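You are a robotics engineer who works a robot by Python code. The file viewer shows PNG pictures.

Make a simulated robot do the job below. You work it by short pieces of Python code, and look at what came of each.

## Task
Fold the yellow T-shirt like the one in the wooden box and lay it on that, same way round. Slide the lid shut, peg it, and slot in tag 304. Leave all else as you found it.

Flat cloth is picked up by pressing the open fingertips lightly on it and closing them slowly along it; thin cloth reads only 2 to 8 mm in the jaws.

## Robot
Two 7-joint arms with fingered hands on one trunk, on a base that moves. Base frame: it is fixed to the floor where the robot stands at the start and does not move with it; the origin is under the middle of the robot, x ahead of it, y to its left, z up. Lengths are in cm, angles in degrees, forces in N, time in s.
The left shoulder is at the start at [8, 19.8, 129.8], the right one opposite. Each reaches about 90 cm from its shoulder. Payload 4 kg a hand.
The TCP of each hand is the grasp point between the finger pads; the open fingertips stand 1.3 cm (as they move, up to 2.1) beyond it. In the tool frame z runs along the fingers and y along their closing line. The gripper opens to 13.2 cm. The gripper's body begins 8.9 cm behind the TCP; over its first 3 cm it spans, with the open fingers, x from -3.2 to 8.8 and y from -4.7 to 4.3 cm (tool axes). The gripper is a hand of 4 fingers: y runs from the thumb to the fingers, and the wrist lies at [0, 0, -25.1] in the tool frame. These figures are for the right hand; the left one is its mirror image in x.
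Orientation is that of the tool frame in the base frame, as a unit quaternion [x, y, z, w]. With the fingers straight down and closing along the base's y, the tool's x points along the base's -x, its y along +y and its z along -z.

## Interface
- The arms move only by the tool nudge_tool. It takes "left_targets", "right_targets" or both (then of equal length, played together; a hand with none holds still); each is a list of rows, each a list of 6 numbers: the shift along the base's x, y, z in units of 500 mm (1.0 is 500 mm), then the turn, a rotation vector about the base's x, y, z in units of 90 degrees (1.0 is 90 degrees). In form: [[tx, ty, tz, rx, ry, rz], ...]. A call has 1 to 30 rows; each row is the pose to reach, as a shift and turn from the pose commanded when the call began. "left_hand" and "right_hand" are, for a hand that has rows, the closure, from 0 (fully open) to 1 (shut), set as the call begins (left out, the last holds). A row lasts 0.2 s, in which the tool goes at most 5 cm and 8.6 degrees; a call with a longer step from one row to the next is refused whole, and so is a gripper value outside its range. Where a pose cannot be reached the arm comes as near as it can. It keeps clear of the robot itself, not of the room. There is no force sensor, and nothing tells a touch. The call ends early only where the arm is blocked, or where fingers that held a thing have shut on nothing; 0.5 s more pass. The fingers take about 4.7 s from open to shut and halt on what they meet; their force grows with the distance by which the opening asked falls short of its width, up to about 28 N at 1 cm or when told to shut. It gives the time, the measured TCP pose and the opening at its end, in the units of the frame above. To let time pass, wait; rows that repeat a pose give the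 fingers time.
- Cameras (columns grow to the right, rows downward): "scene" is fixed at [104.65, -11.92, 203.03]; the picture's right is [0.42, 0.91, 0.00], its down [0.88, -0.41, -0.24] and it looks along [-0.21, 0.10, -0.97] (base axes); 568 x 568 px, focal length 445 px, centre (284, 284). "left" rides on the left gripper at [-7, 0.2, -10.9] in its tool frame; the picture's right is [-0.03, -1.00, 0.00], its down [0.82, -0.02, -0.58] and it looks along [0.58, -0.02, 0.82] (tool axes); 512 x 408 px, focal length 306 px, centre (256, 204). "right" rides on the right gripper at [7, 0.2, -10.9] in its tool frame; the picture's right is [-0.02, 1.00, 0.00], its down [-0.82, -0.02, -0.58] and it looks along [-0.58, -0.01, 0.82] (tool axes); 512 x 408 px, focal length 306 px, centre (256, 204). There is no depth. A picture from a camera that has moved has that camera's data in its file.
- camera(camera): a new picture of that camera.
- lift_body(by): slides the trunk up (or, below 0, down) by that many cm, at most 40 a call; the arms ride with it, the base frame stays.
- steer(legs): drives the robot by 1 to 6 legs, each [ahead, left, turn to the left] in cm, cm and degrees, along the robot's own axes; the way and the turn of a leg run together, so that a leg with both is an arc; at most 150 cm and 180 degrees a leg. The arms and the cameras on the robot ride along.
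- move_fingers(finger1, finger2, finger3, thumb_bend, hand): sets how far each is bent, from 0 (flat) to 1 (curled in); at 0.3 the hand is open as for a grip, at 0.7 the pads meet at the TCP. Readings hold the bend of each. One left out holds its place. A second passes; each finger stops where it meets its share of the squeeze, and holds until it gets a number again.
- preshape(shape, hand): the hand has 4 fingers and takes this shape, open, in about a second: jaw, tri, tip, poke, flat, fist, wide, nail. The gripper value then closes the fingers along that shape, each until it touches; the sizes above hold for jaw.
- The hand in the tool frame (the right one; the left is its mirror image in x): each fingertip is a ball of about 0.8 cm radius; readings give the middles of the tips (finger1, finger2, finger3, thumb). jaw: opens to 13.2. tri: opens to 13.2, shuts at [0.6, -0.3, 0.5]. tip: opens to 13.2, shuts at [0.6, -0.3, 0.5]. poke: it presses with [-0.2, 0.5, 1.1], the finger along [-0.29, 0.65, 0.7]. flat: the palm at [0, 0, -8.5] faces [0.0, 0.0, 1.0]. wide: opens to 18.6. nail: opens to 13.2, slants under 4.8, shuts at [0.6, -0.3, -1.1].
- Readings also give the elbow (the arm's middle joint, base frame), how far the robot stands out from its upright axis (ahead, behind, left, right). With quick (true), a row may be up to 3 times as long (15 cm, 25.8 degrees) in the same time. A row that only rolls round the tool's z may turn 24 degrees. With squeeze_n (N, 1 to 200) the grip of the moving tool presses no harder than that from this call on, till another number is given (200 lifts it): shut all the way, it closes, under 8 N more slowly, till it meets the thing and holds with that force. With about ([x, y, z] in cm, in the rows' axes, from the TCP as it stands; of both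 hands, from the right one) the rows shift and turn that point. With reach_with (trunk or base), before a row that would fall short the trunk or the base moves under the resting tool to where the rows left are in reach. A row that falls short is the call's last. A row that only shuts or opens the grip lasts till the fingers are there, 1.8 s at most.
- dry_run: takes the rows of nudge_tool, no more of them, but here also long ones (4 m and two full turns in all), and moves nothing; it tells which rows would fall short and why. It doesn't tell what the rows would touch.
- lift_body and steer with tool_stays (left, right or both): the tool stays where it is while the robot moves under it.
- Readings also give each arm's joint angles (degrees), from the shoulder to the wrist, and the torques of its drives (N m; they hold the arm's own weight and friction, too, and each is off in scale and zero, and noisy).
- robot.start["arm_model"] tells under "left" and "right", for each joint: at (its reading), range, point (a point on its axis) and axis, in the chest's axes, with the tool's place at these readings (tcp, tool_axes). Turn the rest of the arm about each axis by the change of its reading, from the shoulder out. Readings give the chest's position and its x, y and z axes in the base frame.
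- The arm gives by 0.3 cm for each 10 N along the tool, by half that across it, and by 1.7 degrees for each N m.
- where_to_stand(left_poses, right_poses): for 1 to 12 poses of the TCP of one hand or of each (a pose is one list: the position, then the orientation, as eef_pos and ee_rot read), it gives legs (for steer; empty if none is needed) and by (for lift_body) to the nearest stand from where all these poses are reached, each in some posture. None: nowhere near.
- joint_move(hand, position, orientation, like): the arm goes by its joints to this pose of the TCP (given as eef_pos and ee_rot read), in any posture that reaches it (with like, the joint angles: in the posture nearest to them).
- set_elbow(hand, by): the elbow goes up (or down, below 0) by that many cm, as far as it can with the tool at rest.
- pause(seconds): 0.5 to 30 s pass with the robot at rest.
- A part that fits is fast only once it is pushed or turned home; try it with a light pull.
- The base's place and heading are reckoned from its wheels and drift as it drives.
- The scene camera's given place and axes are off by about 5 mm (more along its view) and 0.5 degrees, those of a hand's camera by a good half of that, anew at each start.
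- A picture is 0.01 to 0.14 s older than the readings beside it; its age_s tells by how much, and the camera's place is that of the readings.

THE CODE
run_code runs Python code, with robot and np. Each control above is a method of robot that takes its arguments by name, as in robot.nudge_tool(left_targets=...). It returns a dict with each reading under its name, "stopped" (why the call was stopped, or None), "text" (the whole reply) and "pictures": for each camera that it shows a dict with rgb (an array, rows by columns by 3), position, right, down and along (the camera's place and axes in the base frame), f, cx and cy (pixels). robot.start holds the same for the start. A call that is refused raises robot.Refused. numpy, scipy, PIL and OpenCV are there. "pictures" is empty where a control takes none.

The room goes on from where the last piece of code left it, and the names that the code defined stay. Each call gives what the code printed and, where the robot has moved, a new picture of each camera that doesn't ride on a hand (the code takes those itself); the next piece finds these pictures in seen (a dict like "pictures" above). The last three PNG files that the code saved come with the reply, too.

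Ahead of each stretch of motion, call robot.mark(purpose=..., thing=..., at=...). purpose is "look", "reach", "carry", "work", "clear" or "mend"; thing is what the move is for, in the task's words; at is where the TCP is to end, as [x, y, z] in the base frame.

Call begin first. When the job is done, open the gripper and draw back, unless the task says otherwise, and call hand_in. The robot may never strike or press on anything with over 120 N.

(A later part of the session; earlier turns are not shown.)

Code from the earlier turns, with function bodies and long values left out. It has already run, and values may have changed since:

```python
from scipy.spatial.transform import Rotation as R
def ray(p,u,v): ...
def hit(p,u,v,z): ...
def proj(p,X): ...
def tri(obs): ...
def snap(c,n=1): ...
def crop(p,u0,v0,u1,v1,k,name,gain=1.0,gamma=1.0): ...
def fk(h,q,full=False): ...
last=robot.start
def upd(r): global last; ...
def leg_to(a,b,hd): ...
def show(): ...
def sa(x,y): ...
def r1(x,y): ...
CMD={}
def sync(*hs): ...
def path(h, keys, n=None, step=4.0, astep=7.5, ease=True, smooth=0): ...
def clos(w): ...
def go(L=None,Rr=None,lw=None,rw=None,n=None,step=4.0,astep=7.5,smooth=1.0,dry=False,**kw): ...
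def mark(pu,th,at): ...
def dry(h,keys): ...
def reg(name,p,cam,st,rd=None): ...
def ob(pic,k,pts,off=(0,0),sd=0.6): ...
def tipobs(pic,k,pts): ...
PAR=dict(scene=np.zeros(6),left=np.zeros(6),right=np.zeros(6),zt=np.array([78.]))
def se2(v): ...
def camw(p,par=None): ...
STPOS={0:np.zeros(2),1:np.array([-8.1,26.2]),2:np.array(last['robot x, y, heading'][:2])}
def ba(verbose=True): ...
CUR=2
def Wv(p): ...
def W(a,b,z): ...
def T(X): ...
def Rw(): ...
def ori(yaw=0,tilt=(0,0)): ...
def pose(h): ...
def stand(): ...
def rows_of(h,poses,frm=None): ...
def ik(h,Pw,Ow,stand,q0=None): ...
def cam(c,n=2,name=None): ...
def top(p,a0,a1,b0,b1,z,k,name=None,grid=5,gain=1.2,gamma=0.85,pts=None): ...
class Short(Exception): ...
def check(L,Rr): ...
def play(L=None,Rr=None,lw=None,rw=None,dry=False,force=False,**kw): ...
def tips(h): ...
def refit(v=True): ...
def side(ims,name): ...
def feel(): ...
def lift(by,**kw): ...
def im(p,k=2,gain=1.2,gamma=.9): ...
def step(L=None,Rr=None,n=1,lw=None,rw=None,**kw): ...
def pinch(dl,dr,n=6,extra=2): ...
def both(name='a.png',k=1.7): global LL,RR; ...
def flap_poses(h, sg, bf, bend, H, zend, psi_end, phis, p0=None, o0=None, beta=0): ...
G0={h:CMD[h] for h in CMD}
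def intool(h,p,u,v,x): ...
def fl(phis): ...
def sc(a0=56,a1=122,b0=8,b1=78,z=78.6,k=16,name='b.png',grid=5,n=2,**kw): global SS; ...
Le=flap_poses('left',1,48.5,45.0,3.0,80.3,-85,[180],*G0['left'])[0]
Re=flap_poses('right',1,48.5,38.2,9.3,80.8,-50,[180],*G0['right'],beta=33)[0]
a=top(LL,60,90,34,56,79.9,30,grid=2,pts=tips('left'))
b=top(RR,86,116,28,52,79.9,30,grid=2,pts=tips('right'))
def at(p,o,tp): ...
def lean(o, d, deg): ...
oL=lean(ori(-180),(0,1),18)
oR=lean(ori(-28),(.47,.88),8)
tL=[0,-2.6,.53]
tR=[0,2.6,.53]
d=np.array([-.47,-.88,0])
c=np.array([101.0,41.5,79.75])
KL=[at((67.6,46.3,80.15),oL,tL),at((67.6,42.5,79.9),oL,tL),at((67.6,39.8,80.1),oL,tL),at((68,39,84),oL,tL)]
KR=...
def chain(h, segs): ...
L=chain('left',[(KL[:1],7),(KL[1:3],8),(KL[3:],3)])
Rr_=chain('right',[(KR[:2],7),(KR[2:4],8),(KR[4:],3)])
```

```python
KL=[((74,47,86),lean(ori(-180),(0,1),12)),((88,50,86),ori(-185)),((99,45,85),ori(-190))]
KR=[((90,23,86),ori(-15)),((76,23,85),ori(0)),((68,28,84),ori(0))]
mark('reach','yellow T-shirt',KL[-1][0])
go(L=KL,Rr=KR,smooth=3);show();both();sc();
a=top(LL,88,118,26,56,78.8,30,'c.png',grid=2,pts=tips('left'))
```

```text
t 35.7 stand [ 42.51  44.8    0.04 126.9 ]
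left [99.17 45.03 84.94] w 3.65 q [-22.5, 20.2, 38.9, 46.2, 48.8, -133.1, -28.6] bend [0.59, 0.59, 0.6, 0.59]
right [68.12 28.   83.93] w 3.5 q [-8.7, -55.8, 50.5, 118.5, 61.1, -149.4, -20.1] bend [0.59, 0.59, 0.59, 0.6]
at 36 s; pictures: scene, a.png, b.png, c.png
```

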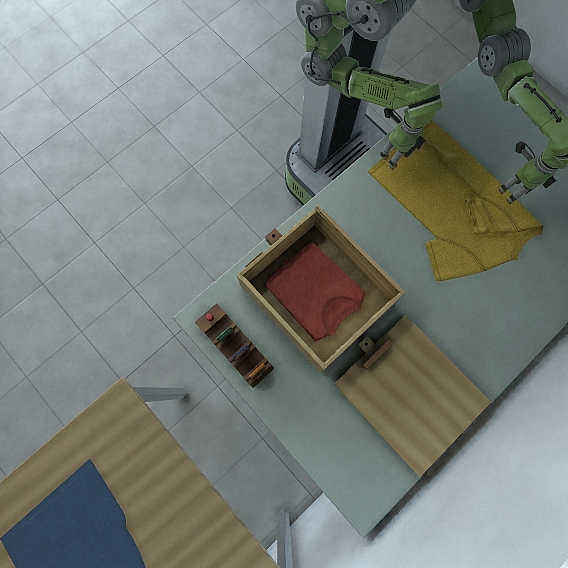

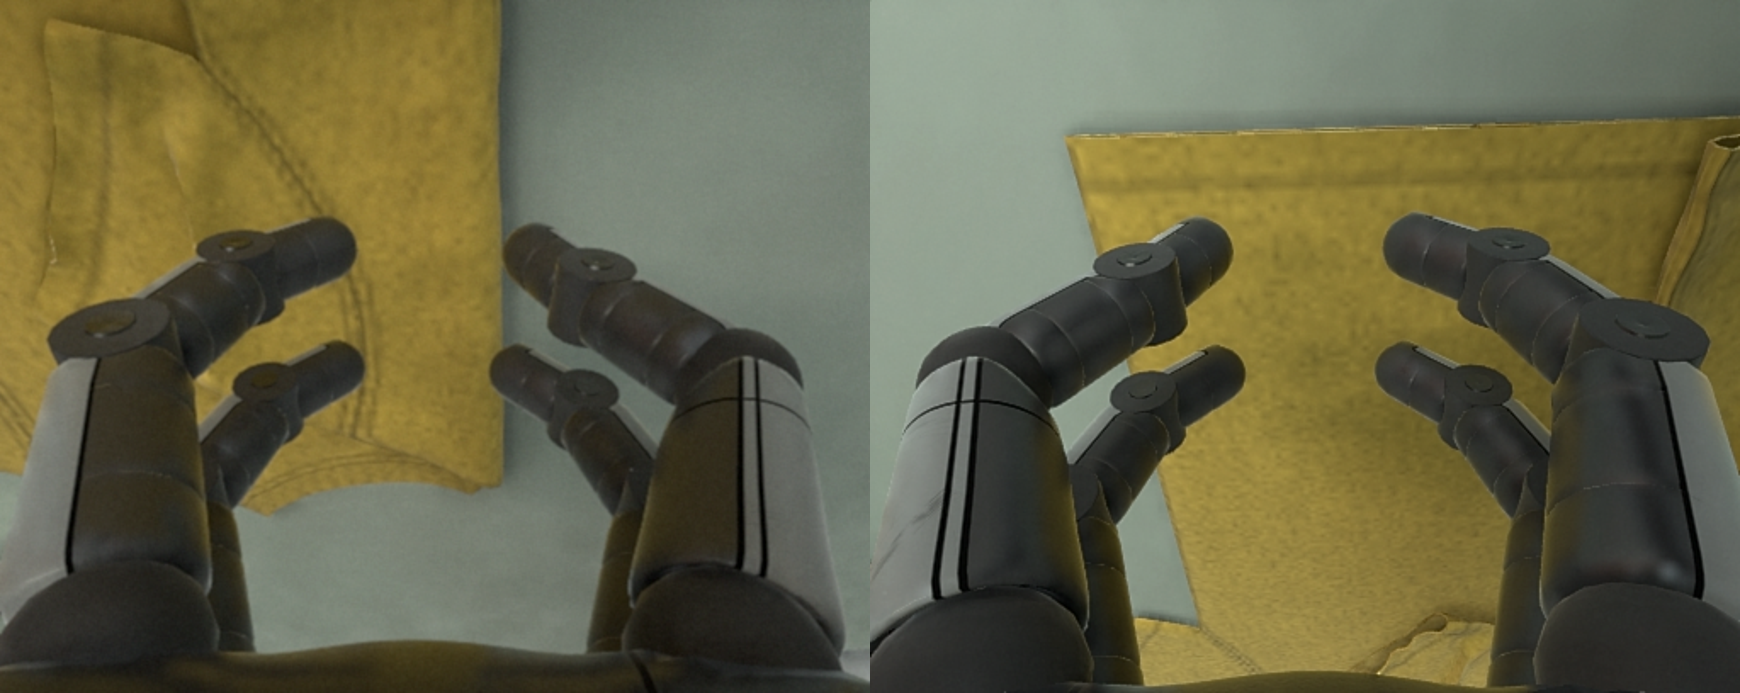

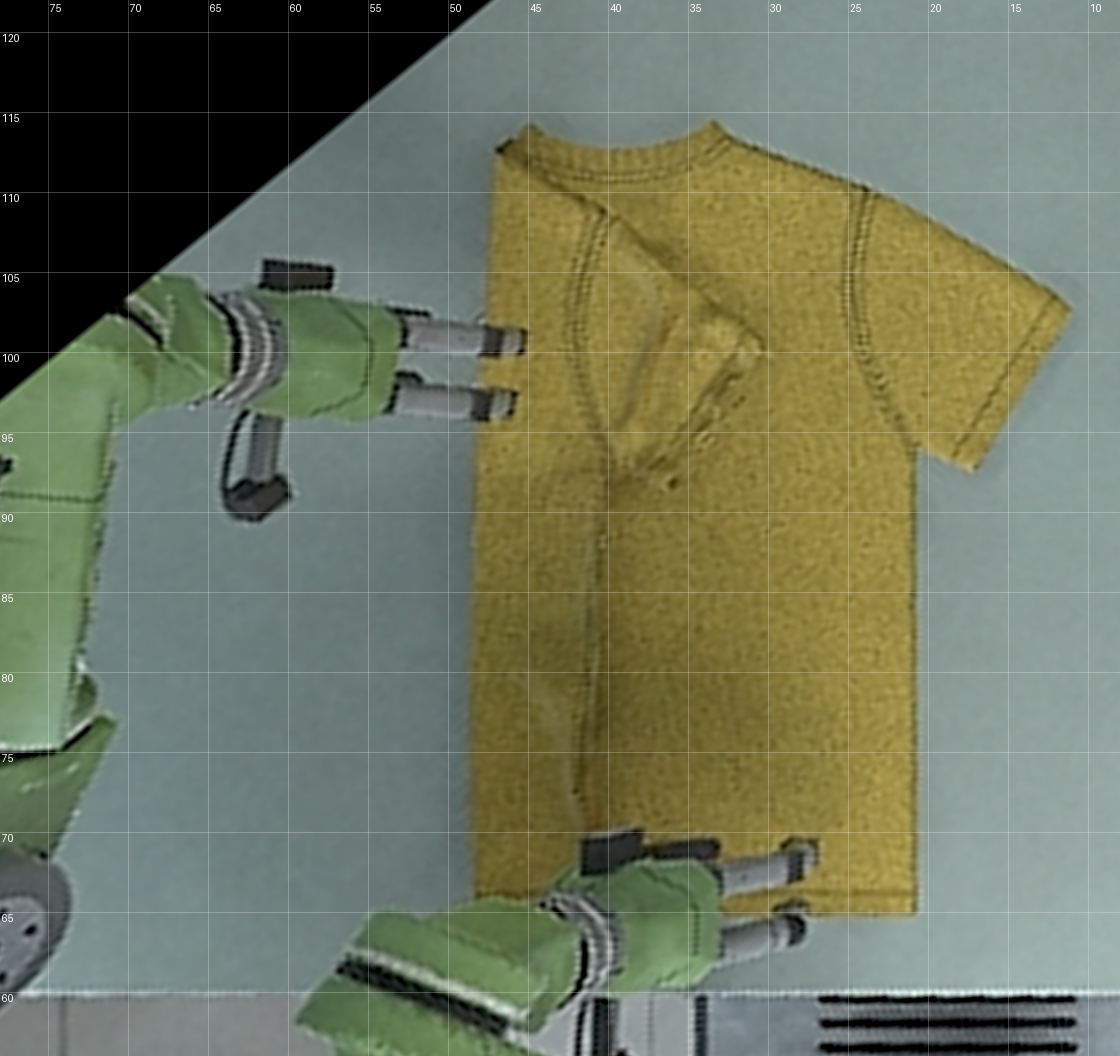

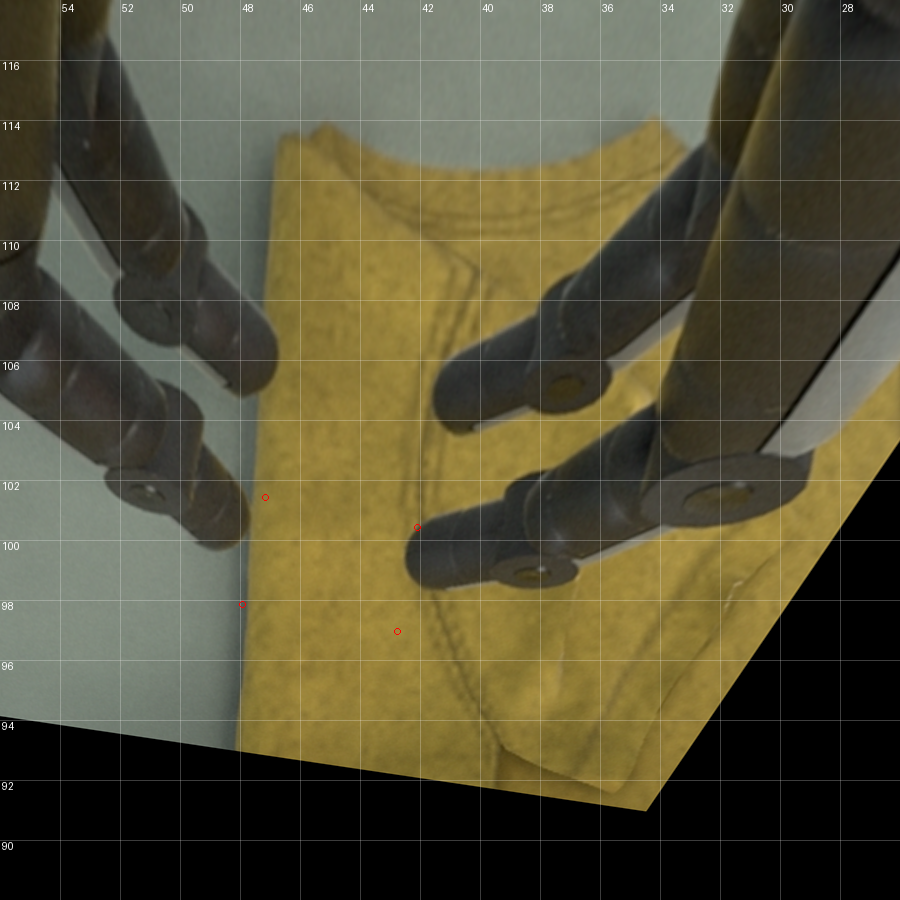

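```python
mark('work','yellow T-shirt',(104,42.3,79.9))
go(L=[((103.2,40.5,82),ori(-183)),((103.3,40.5,79.9),ori(-183))],n=7,smooth=1)
feel()
step([.4,1.6,0],None,n=4);feel()
LL=cam('left',1);sc()
a=top(LL,88,118,26,56,78.8,30,'c.png',grid=2,pts=tips('left'))
```

```text
left cmd [103.3  40.5  79.9] is [103.52  40.43  79.88] tipz [79.33 79.34 79.45 79.45] w 3.65 tq [-0.22, 16.7, 12.4, 5.69, 0.05, 0.09, -0.06] ft [ 2.64  0.53  2.56  0.53 -2.49  0.45 -2.63  0.44]
right cmd [68. 28. 84.] is [68.12 27.94 83.92] tipz [83.46 83.43 83.37 83.29] w 3.5 tq [0.08, -2.81, 2.56, 5.22, 0.22, 0.08, -0.22] ft [ 2.63  0.46  2.61  0.48 -2.63  0.55 -2.55  0.64]
left cmd [103.7  42.1  79.9] is [103.9   42.04  79.86] tipz [79.2  79.33 79.42 79.37] w 3.52 tq [0.04, 15.75, 11.57, 5.04, -0.31, -0.05, 0.02] ft [ 2.63  0.65  2.56  0.53 -2.49  0.45 -2.47  0.49]
right cmd [68. 28. 84.] is [68.16 27.92 83.9 ] tipz [83.44 83.41 83.35 83.27] w 3.5 tq [-0.31, -3.23, 2.42, 5.68, 0.1, 0.15, -0.23] ft [ 2.63  0.46  2.61  0.48 -2.63  0.55 -2.55  0.64]
at 39 s; pictures: scene, b.png, c.png
```

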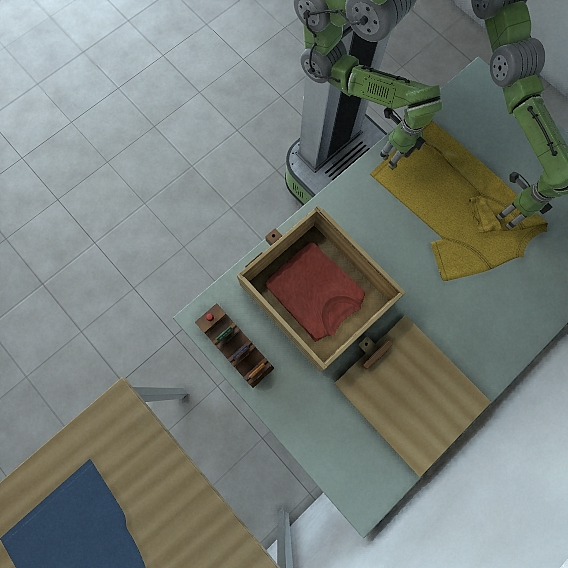

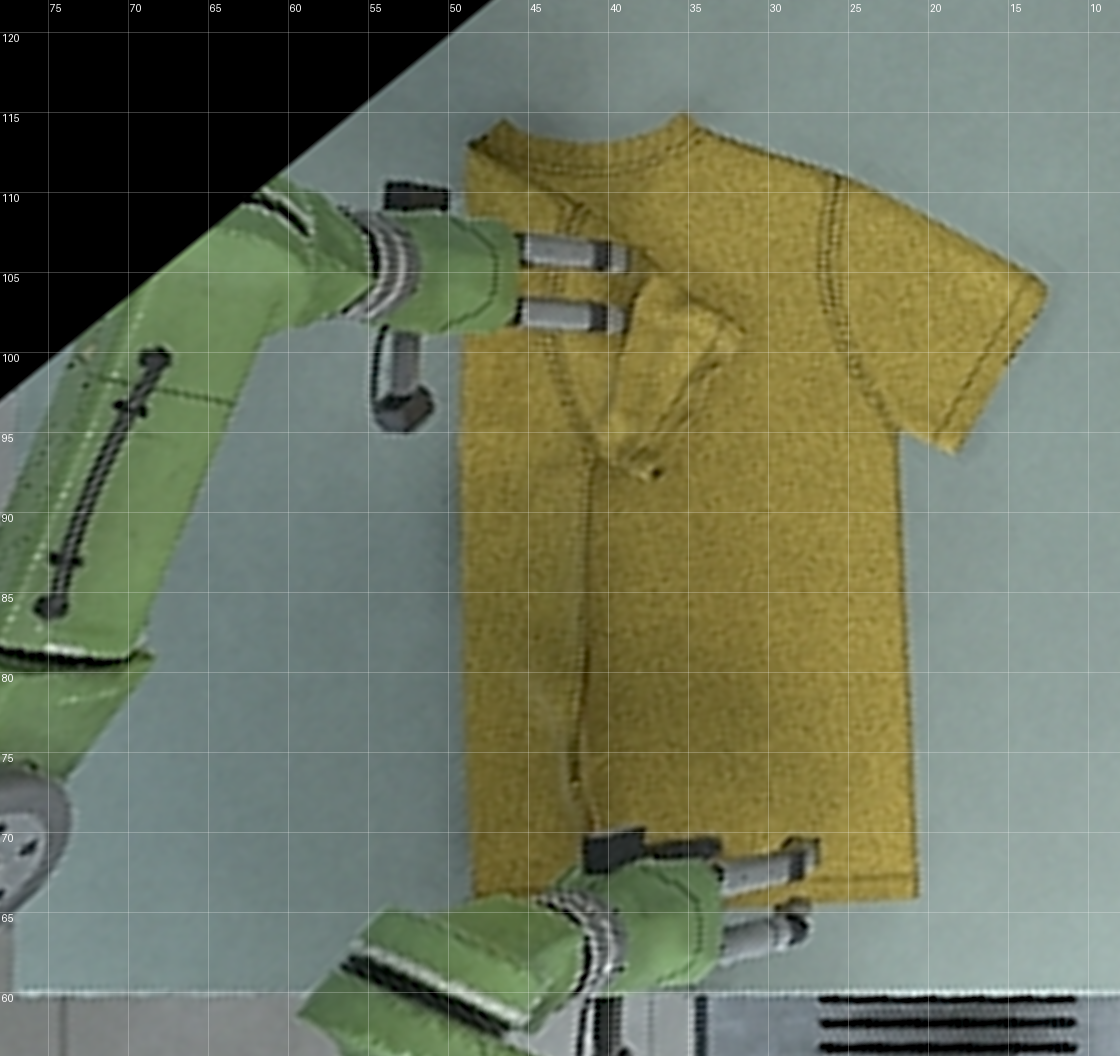

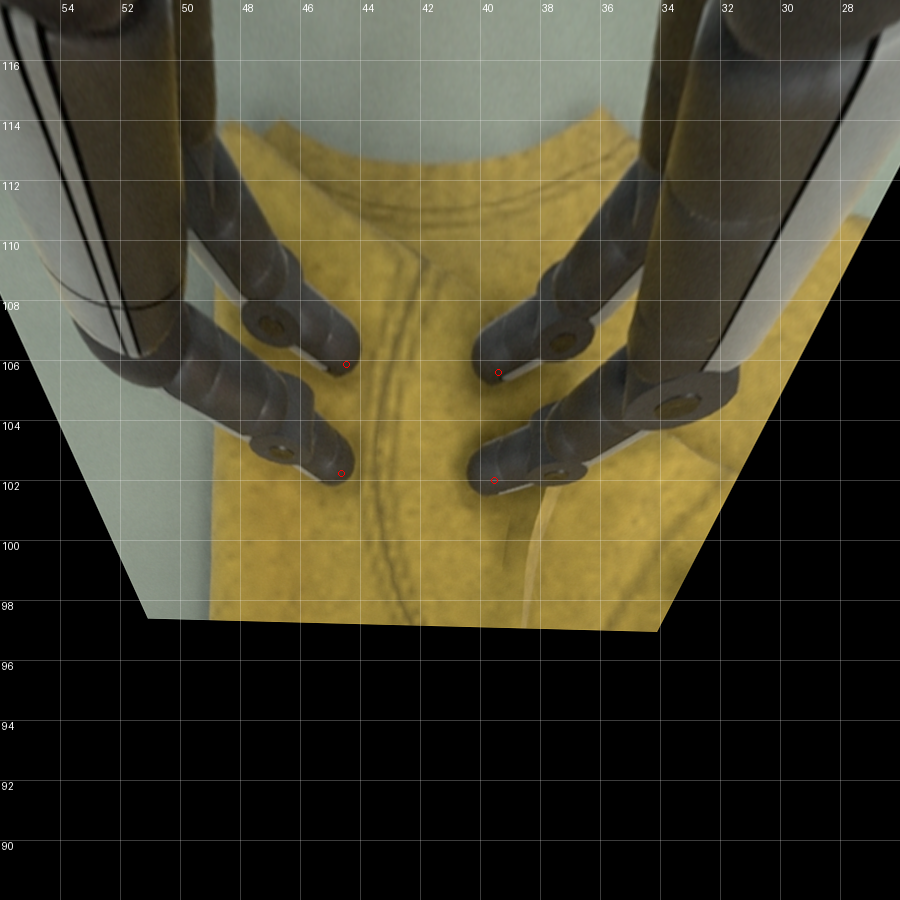

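```python
o=lean(ori(-180),(0,-1),1.5)
mark('mend','yellow T-shirt',(107.1,40.3,79.7))
go(L=[((103.9,42,82),ori(-183)),((106,39.6,82.3),o),((107.1,38.6,81.6),o)],n=9,lw=8.5,smooth=.7)
go(L=[((107.1,38.6,79.7),o)],n=3);feel()
LL=cam('left',1);a=top(LL,98,118,28,54,78.6,30,grid=2,pts=tips('left'))
step([0,1.7,0],None,n=6,lw=11.9);feel()
LL=cam('left',1);sc()
b=top(LL,98,118,28,54,78.6,30,grid=2,pts=tips('left'));side([a,b],'c.png')
```

```text
Traceback (most recent call last):
  File "code27", line 4, in <module>
    go(L=[((103.9,42,82),ori(-183)),((106,39.6,82.3),o),((107.1,38.6,81.6),o)],n=9,lw=8.5,smooth=.7)
    ~~^^^^^^^^^^^^^^^^^^^^^^^^^^^^^^^^^^^^^^^^^^^^^^^^^^^^^^^^^^^^^^^^^^^^^^^^^^^^^^^^^^^^^^^^^^^^^^
  File "code8", line 48, in go
    return play(None if L is None else path('left',L,n,step,astep,smooth=smooth),None if Rr is None else path('right',Rr,n,step,astep,smooth=smooth),lw,rw,dry,**kw)
  File "code12", line 59, in play
    if not ok and not force: raise Short('dry run: '+t)
                             ^^^^^^^^^^^^^^^^^^^^^^^^^^
Short: dry run: left hand would fall short: row 8, 9 (row 8: the arm is stretched; short by 0.9 cm and 0.0 degrees; the last pose is in reach with the trunk moved by -5.0 cm; with reach_with the robot looks for a place from which the rows are in reach)
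at 39 s; pictures: scene
```

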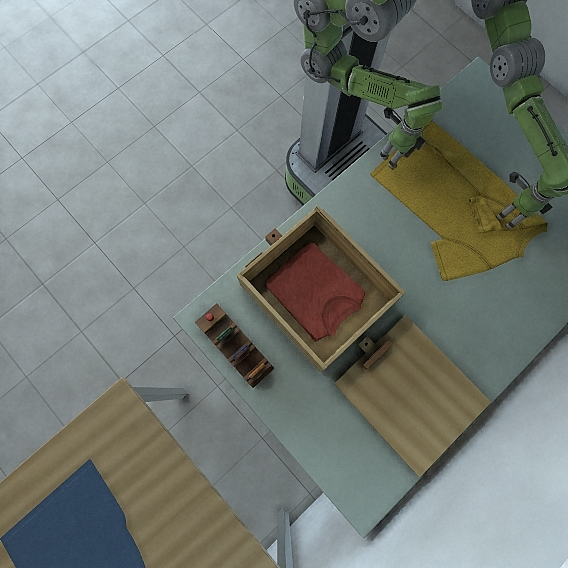

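```python
def drive(a,b,hd,**kw):
    global CUR
    keep={h:(Wv(CMD[h][0]),Rw().inv()*CMD[h][1]) for h in CMD}
    r=upd(robot.steer(legs=[leg_to(a,b,hd)],**kw))
    CUR+=1;PAR['st%d'%CUR]=PAR['st%d'%(CUR-1)].copy();STPOS[CUR]=np.array(last['robot x, y, heading'][:2])
    sync();print([l for l in r['text'].split('\n') if not l.startswith(('left_','right_','chest','time','trunk','stands','robot x'))]);show()
mark('reach','yellow T-shirt',(104.5,41,82.6))
go(L=[((104,41.9,82.6),ori(-183))],n=3)
S6=cam('scene',4,'S6');L6=cam('left',2,'L6');R6=cam('right',2,'R6')
drive(45,33.5,0,tool_stays='both')
L7=cam('left',2,'L7');R7=cam('right',2,'R7')
side([im(L6,1.7),im(R6,1.7)],'a.png');side([im(L7,1.7),im(R7,1.7)],'b.png');sc(name='c.png');
```

```text
left off by [ 0.24  0.   -0.18] 0.4
[]
t 43.4 stand [ 44.97  33.46   0.34 126.65]
left [104.15  42.02  82.49] w 3.6 q [-13.2, 20.3, 35.7, 46.6, 46.0, -128.7, -34.0] bend [0.59, 0.6, 0.6, 0.59]
right [68.15 28.07 83.9 ] w 3.5 q [-43.0, -62.0, 67.8, 103.4, 54.6, -140.9, 7.6] bend [0.59, 0.59, 0.59, 0.6]
at 43 s; pictures: scene, a.png, b.png, c.png
```

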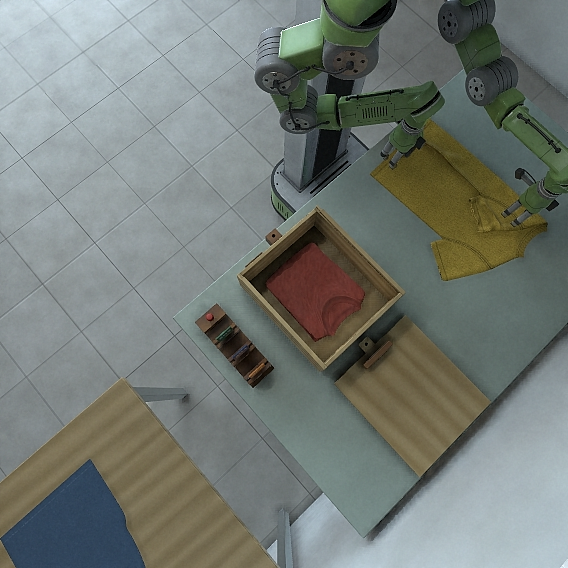

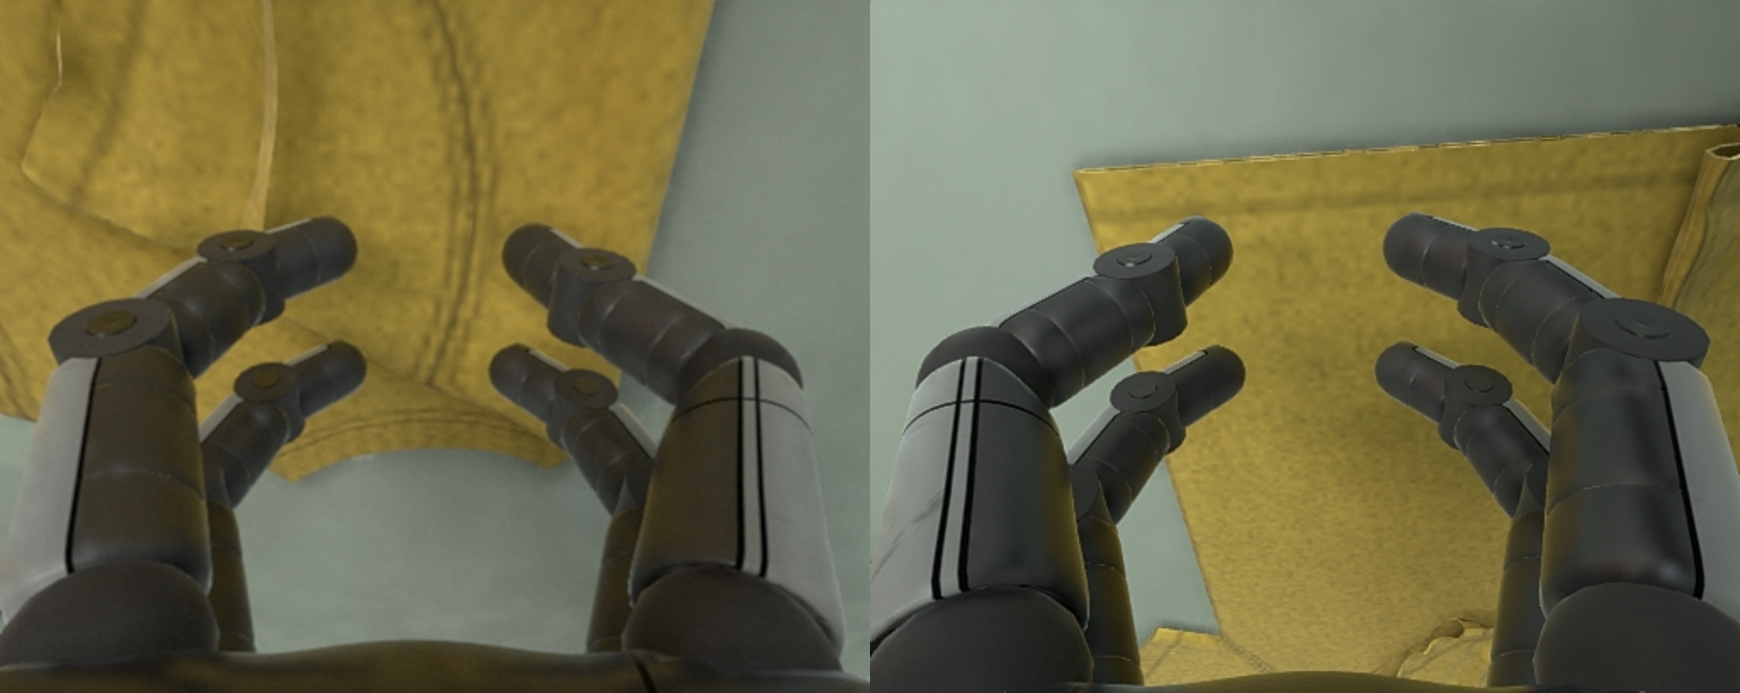

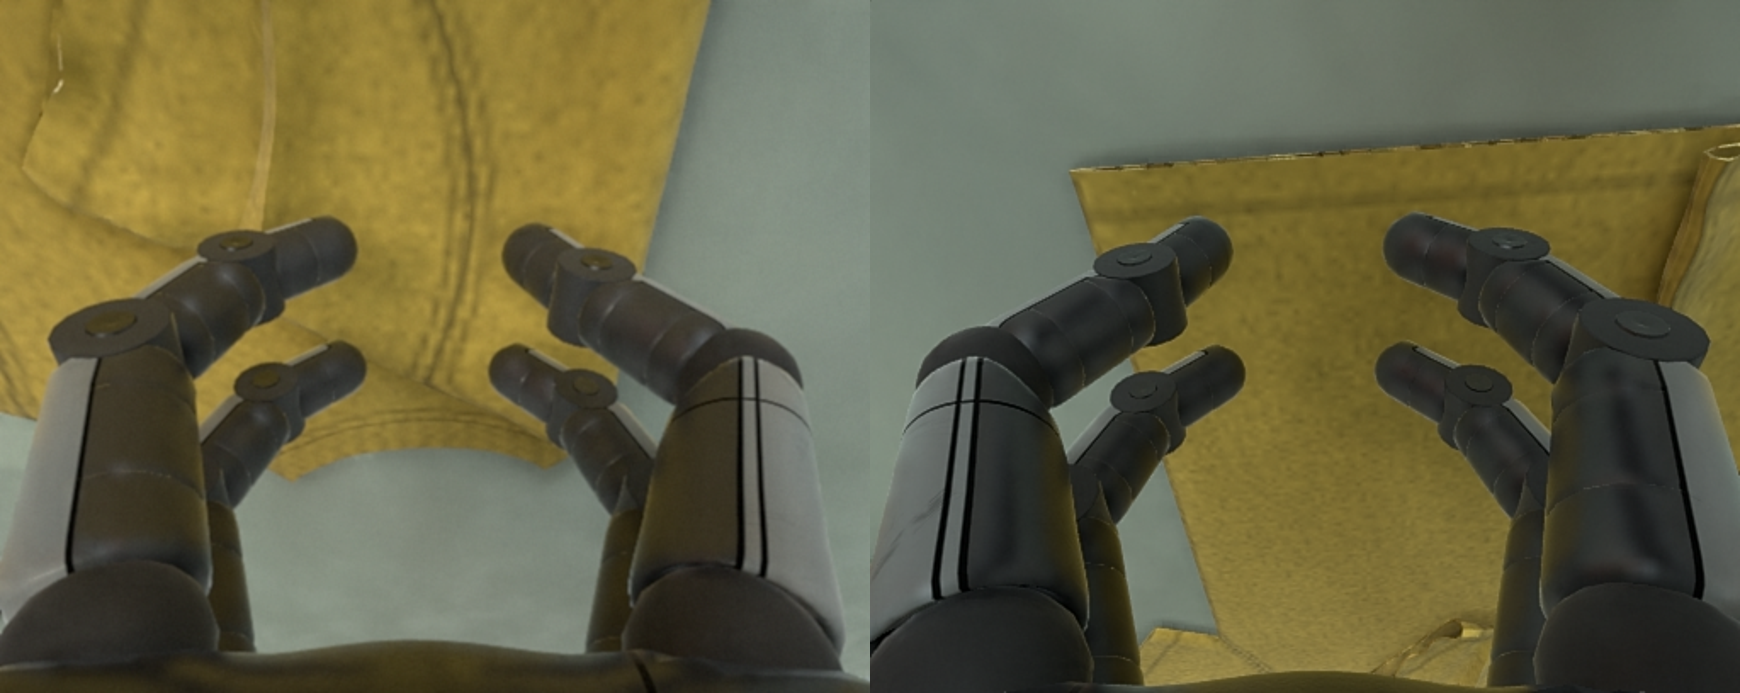

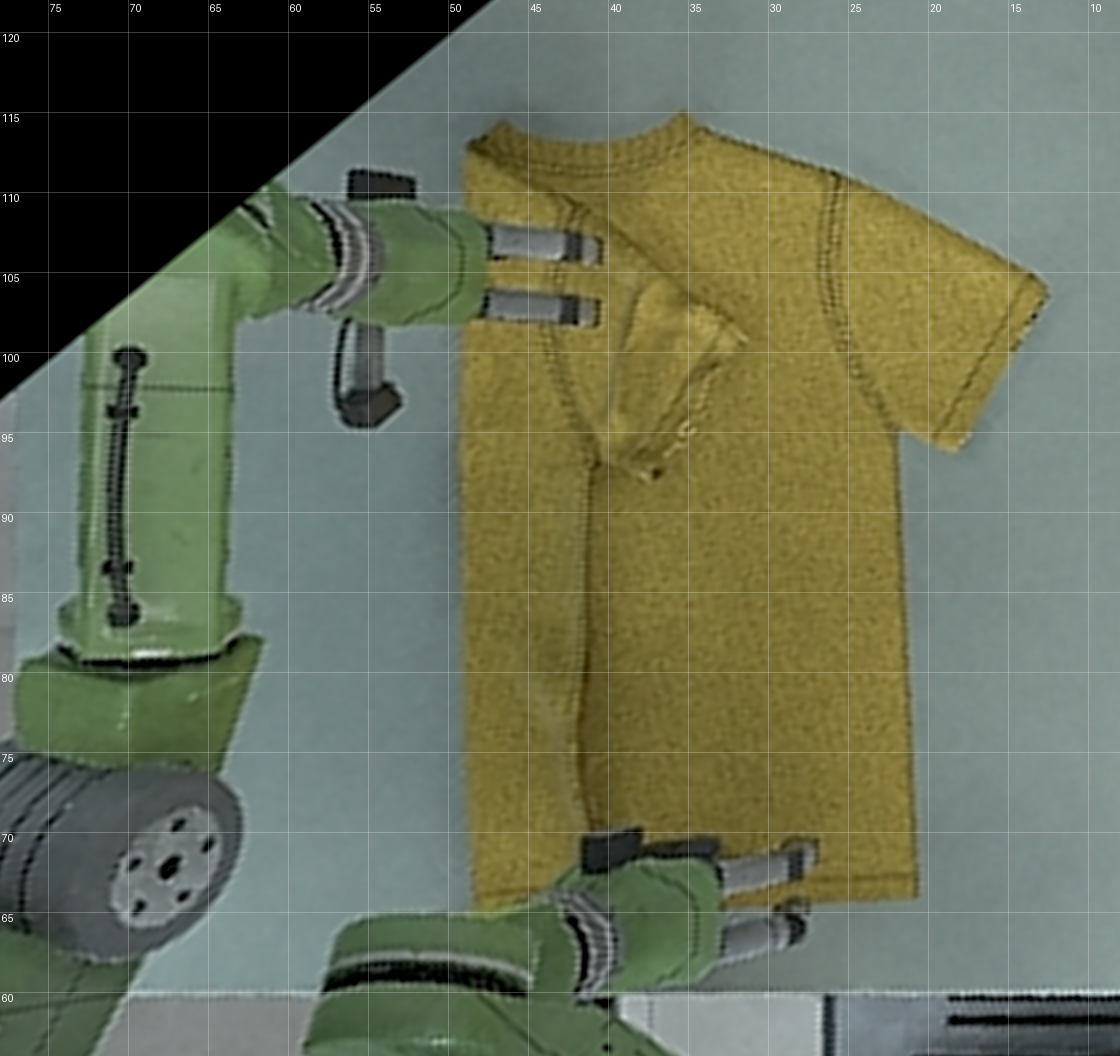

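```python
o=lean(ori(-180),(0,-1),1.5)
mark('mend','yellow T-shirt',(107.0,40.3,79.7))
go(L=[((106,39.6,82.5),o),((107.0,38.6,81.6),o)],Rr=[((68.4,23.7,82),ori(2))],n=8,lw=8.5,smooth=.7)
go(L=[((107.0,38.6,79.7),o)],n=3);feel()
LL=cam('left',1);a=top(LL,98,118,28,54,78.6,30,grid=2,pts=tips('left'))
step([0,1.7,0],None,n=6,lw=11.9);feel()
LL=cam('left',1);sc()
b=top(LL,98,118,28,54,78.6,30,grid=2,pts=tips('left'));side([a,b],'c.png')
```

```text
left cmd [107.   38.6  79.7] is [107.01  38.56  79.76] tipz [79.14 79.15 79.43 79.42] w 8.28 tq [-0.68, 15.2, 12.55, 5.75, -0.12, 0.13, -0.03] ft [ 5.03  0.5   4.91  0.48 -5.07  0.45 -5.09  0.47]
right cmd [68.4 23.7 82. ] is [68.41 23.6  81.96] tipz [81.49 81.47 81.42 81.33] w 3.5 tq [-0.07, -2.93, 1.83, 5.74, 0.04, 0.22, -0.29] ft [ 2.63  0.46  2.61  0.48 -2.63  0.55 -2.55  0.64]
left cmd [107.   40.3  79.7] is [107.06  40.23  79.98] tipz [78.9  78.91 79.24 79.36] w 11.45 tq [0.0, 14.07, 10.35, 3.95, -0.26, -0.06, -0.03] ft [ 5.65  0.96  5.67  0.96 -5.42  0.85 -5.44  0.73]
right cmd [68.4 23.7 82. ] is [68.35 23.64 81.99] tipz [81.52 81.5  81.45 81.36] w 3.5 tq [0.56, -2.56, 2.2, 5.85, 0.11, 0.07, -0.34] ft [ 2.63  0.46  2.61  0.48 -2.63  0.55 -2.55  0.64]
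at 48 s; pictures: scene, b.png, c.png
```

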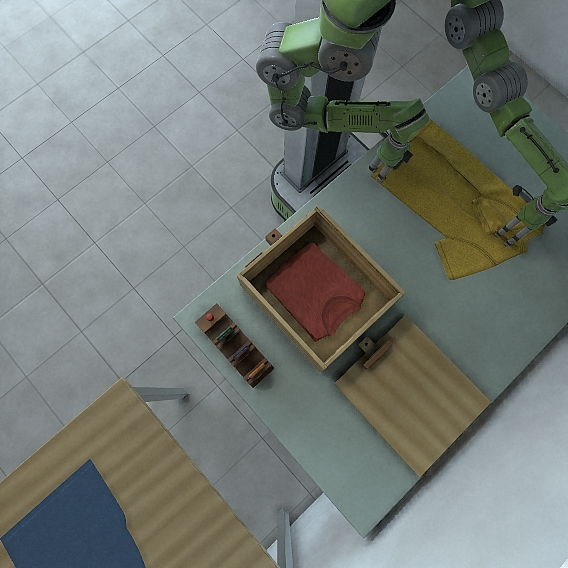

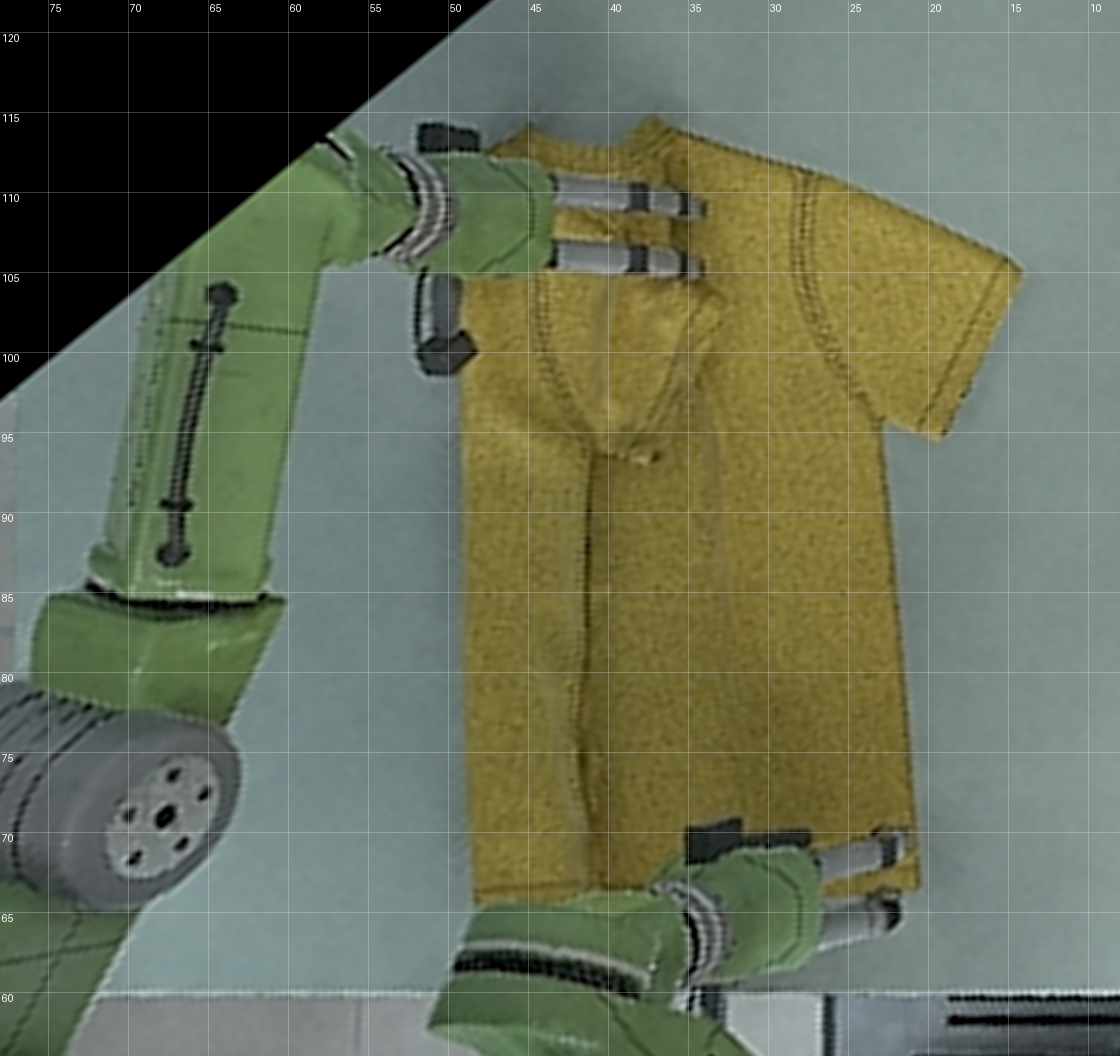

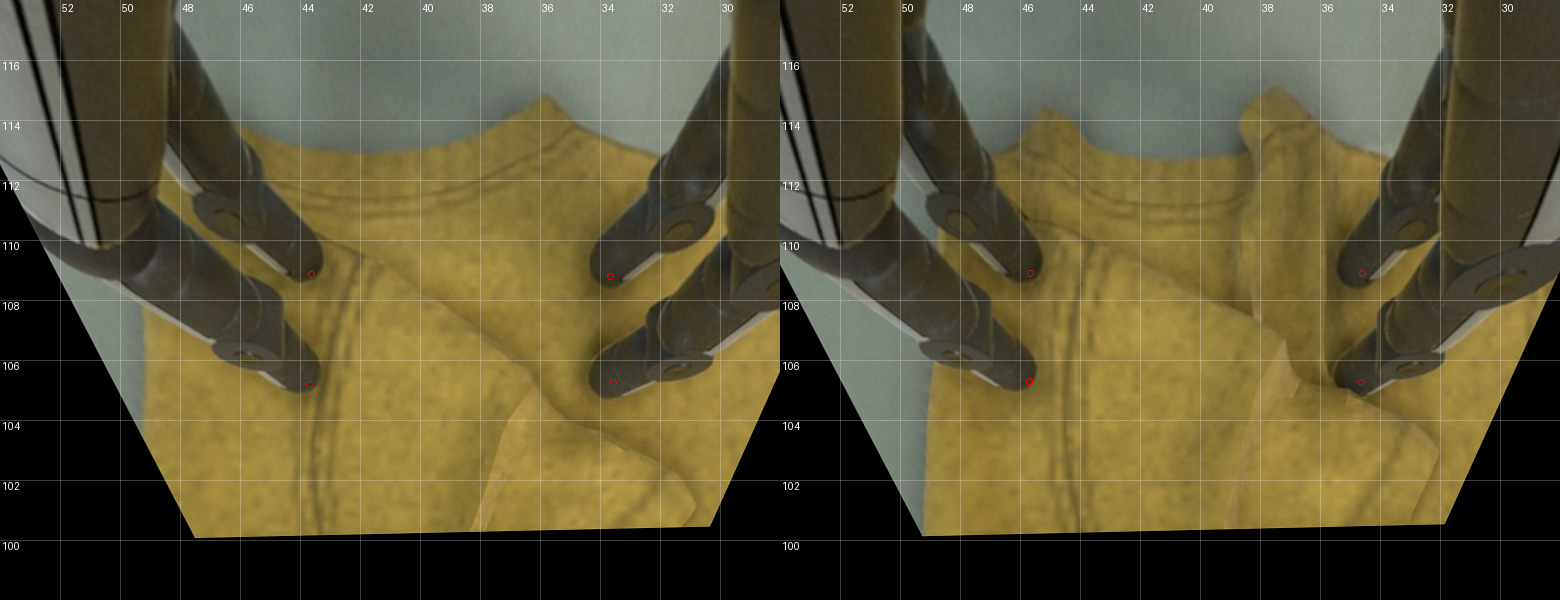

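```python
mark('reach','yellow T-shirt',(102,20,84))
go(L=[((107,40.3,82),o),((105,34,85),ori(-190))],n=6,smooth=1)
LL=cam('left',1);sc();top(LL,98,120,22,54,78.6,30,'c.png',grid=2,pts=tips('left'));feel()
```

```text
left cmd [105.  34.  85.] is [104.98  33.88  84.98] tipz [84.5  84.46 84.5  84.51] w 11.88 tq [-0.39, 16.13, 13.19, 6.02, 0.09, 0.04, -0.01] ft [ 6.81  0.46  6.78  0.51 -6.84  0.5  -6.8   0.48]
right cmd [68.4 23.7 82. ] is [68.4  23.63 81.98] tipz [81.52 81.49 81.43 81.35] w 3.5 tq [0.18, -2.67, 2.13, 5.56, 0.11, 0.13, -0.31] ft [ 2.63  0.46  2.61  0.48 -2.63  0.55 -2.55  0.64]
at 50 s; pictures: scene, b.png, c.png
```

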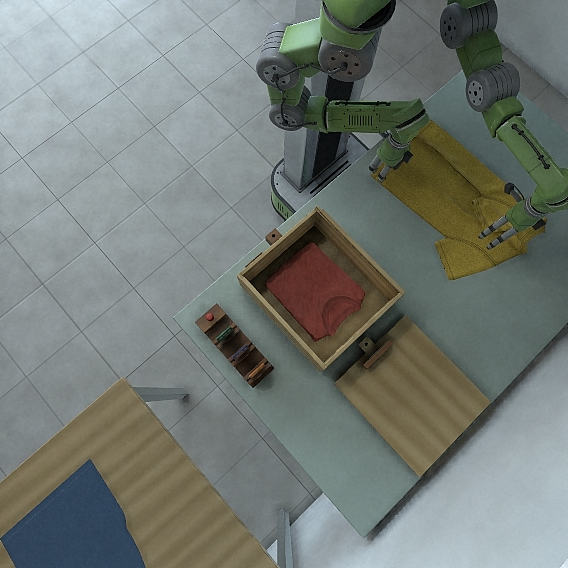

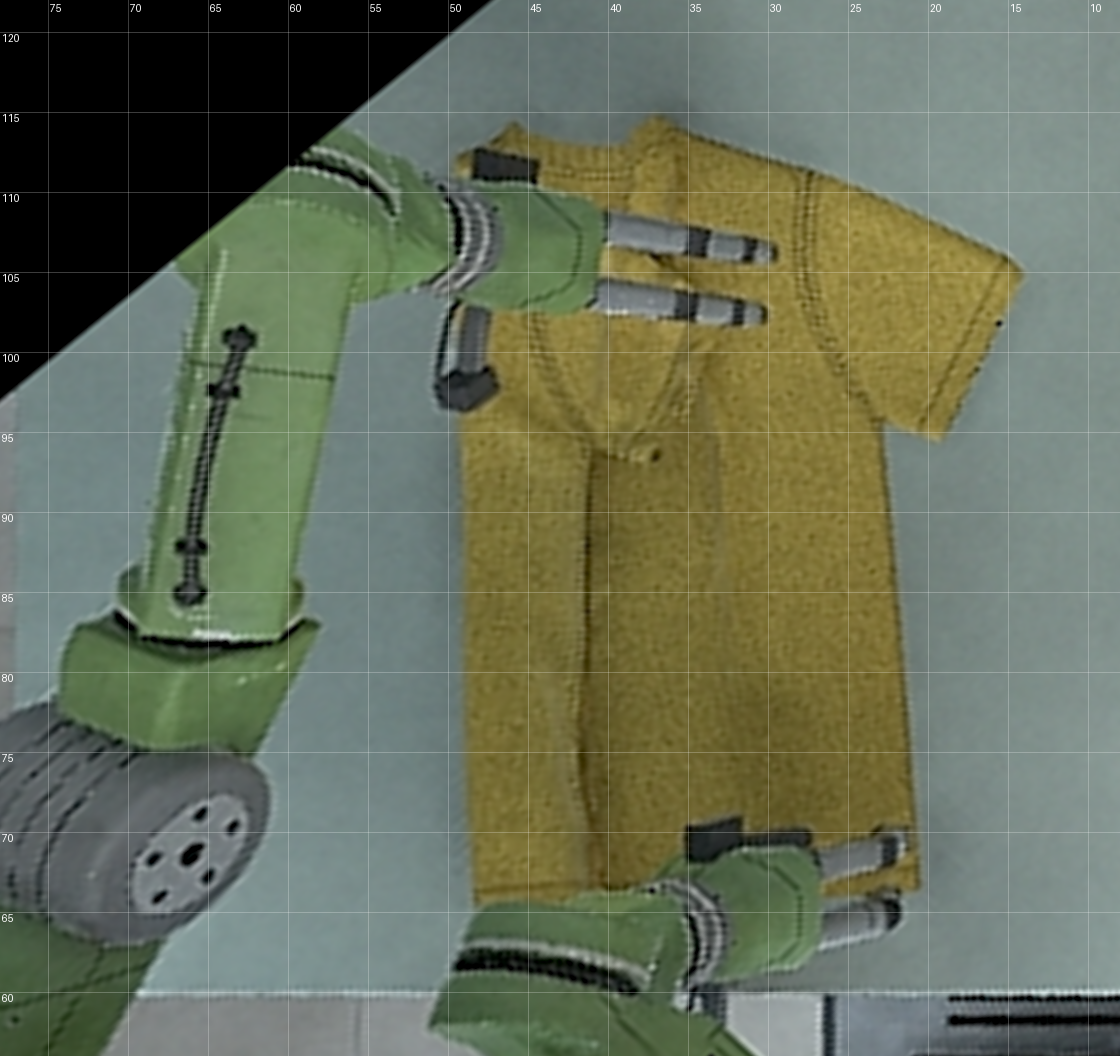

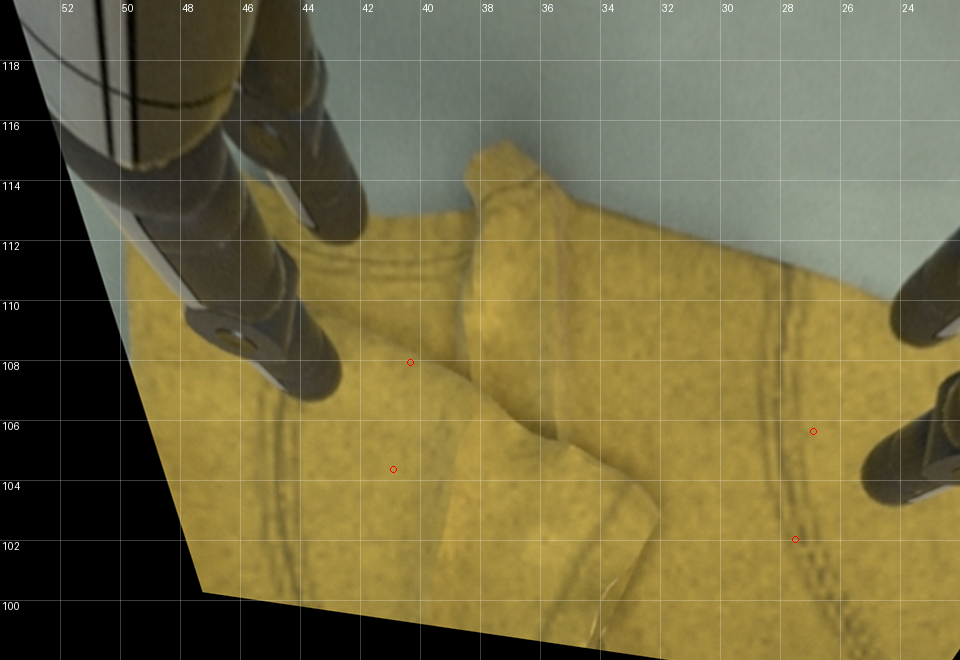

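```python
mark('reach','yellow T-shirt',(101.8,19.0,82))
go(L=[((102.3,21,84.5),ori(-203)),((101.8,19.0,82),ori(-205))],n=15,lw=3.3,smooth=1);feel()
LL=cam('left',2);RR=cam('right',2)
a=top(LL,92,108,10,26,78.4,40,grid=1,pts=tips('left'));b=top(RR,60,76,16,32,78.4,40,grid=1,pts=tips('right'));side([a,b],'a.png')
```

```text
left cmd [101.8  19.   82. ] is [101.82  18.96  82.07] tipz [81.47 81.47 81.5  81.59] w 3.25 tq [-0.41, 17.74, 13.23, 5.76, 0.09, 0.04, 0.04] ft [ 2.39  0.6   2.4   0.6  -2.37  0.57 -2.37  0.48]
right cmd [68.4 23.7 82. ] is [68.4  23.6  81.98] tipz [81.52 81.49 81.43 81.35] w 3.5 tq [0.0, -2.55, 2.47, 5.29, 0.06, 0.19, -0.23] ft [ 2.63  0.46  2.61  0.48 -2.63  0.55 -2.55  0.64]
at 54 s; pictures: scene, a.png
```

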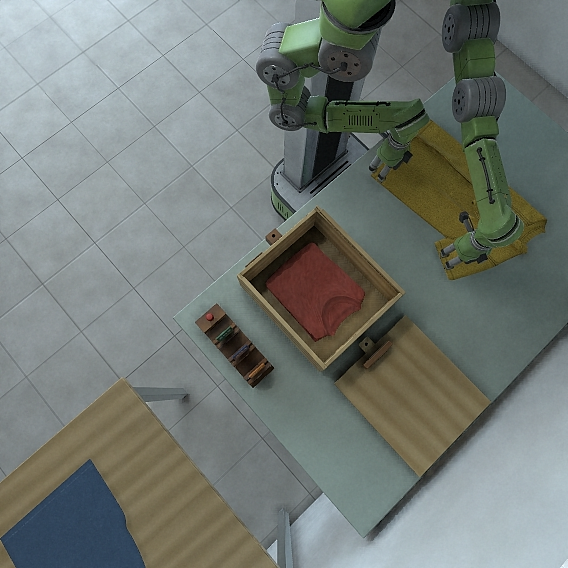

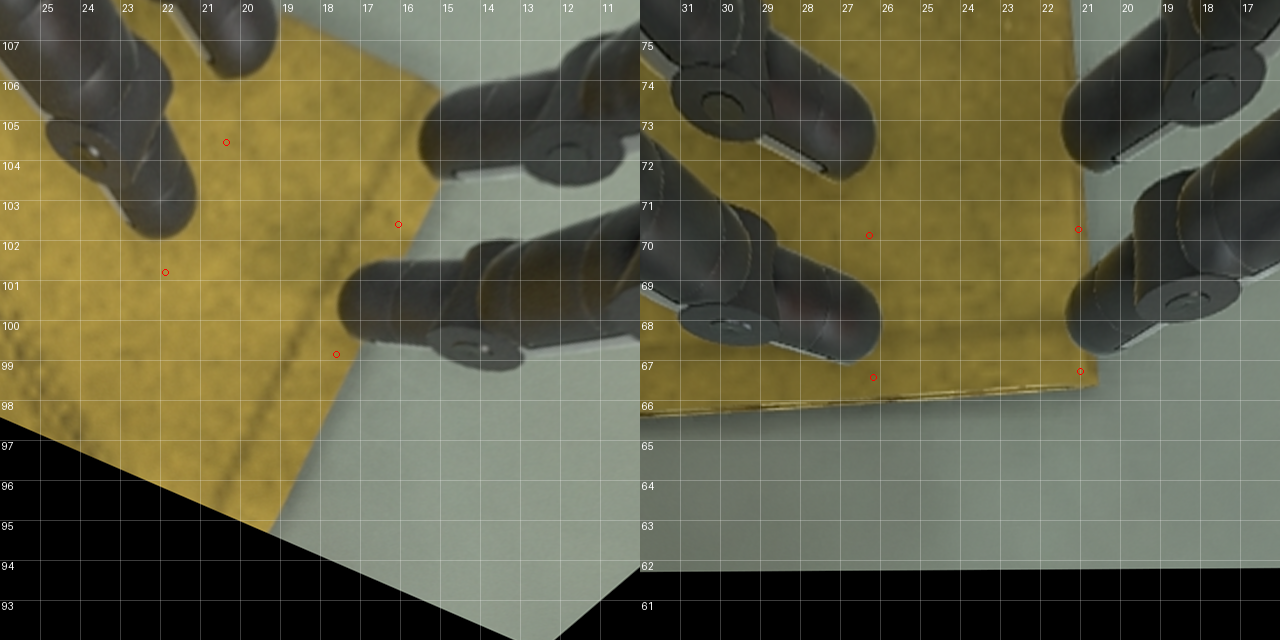

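```python
mark('reach','yellow T-shirt',(101.8,19.0,79.6))
go(L=[((101.8,19.0,79.42),ori(-205))],Rr=[((69.0,23.85,79.45),ori(4))],n=4);feel()
mark('work','yellow T-shirt',(101.4,18.2,79.6))
pinch([-.427*.9,-.904*.9,0],[0,1.4,0]);feel();both();sc();
```

```text
left cmd [101.8   19.    79.42] is [101.84  18.96  79.63] tipz [79.11 79.03 79.06 79.15] w 3.27 tq [-0.49, 16.81, 11.2, 4.7, 0.03, 0.1, -0.05] ft [ 2.45  0.52  2.4   0.6  -2.37  0.57 -2.37  0.48]
right cmd [69.   23.85 79.45] is [68.99 23.83 79.58] tipz [79.1  79.14 79.04 78.94] w 3.5 tq [0.63, -2.94, 1.0, 4.82, 0.1, 0.24, -0.31] ft [ 2.44  0.47  2.56  0.44 -2.63  0.55 -2.55  0.64]
left off by [ 0.06 -0.15  0.34] 0.2
left cmd [101.42  18.19  79.42] is [101.48  18.04  79.76] tipz [79.13 79.19 79.11 79.21] w 0.0 tq [-0.65, 15.08, 10.59, 4.61, 0.15, 0.3, -0.02] ft [ 0.83  0.62  0.85  0.58 -0.76  0.66 -0.85  0.54]
right cmd [69.   25.25 79.45] is [69.04 25.22 79.66] tipz [79.21 79.12 79.12 79.05] w 0.0 tq [0.47, -2.54, 1.21, 3.77, 0.16, 0.21, -0.33] ft [ 0.95  0.44  0.56  0.55 -0.96  0.55 -0.55  0.6 ]
at 58 s; pictures: scene, a.png, b.png
```

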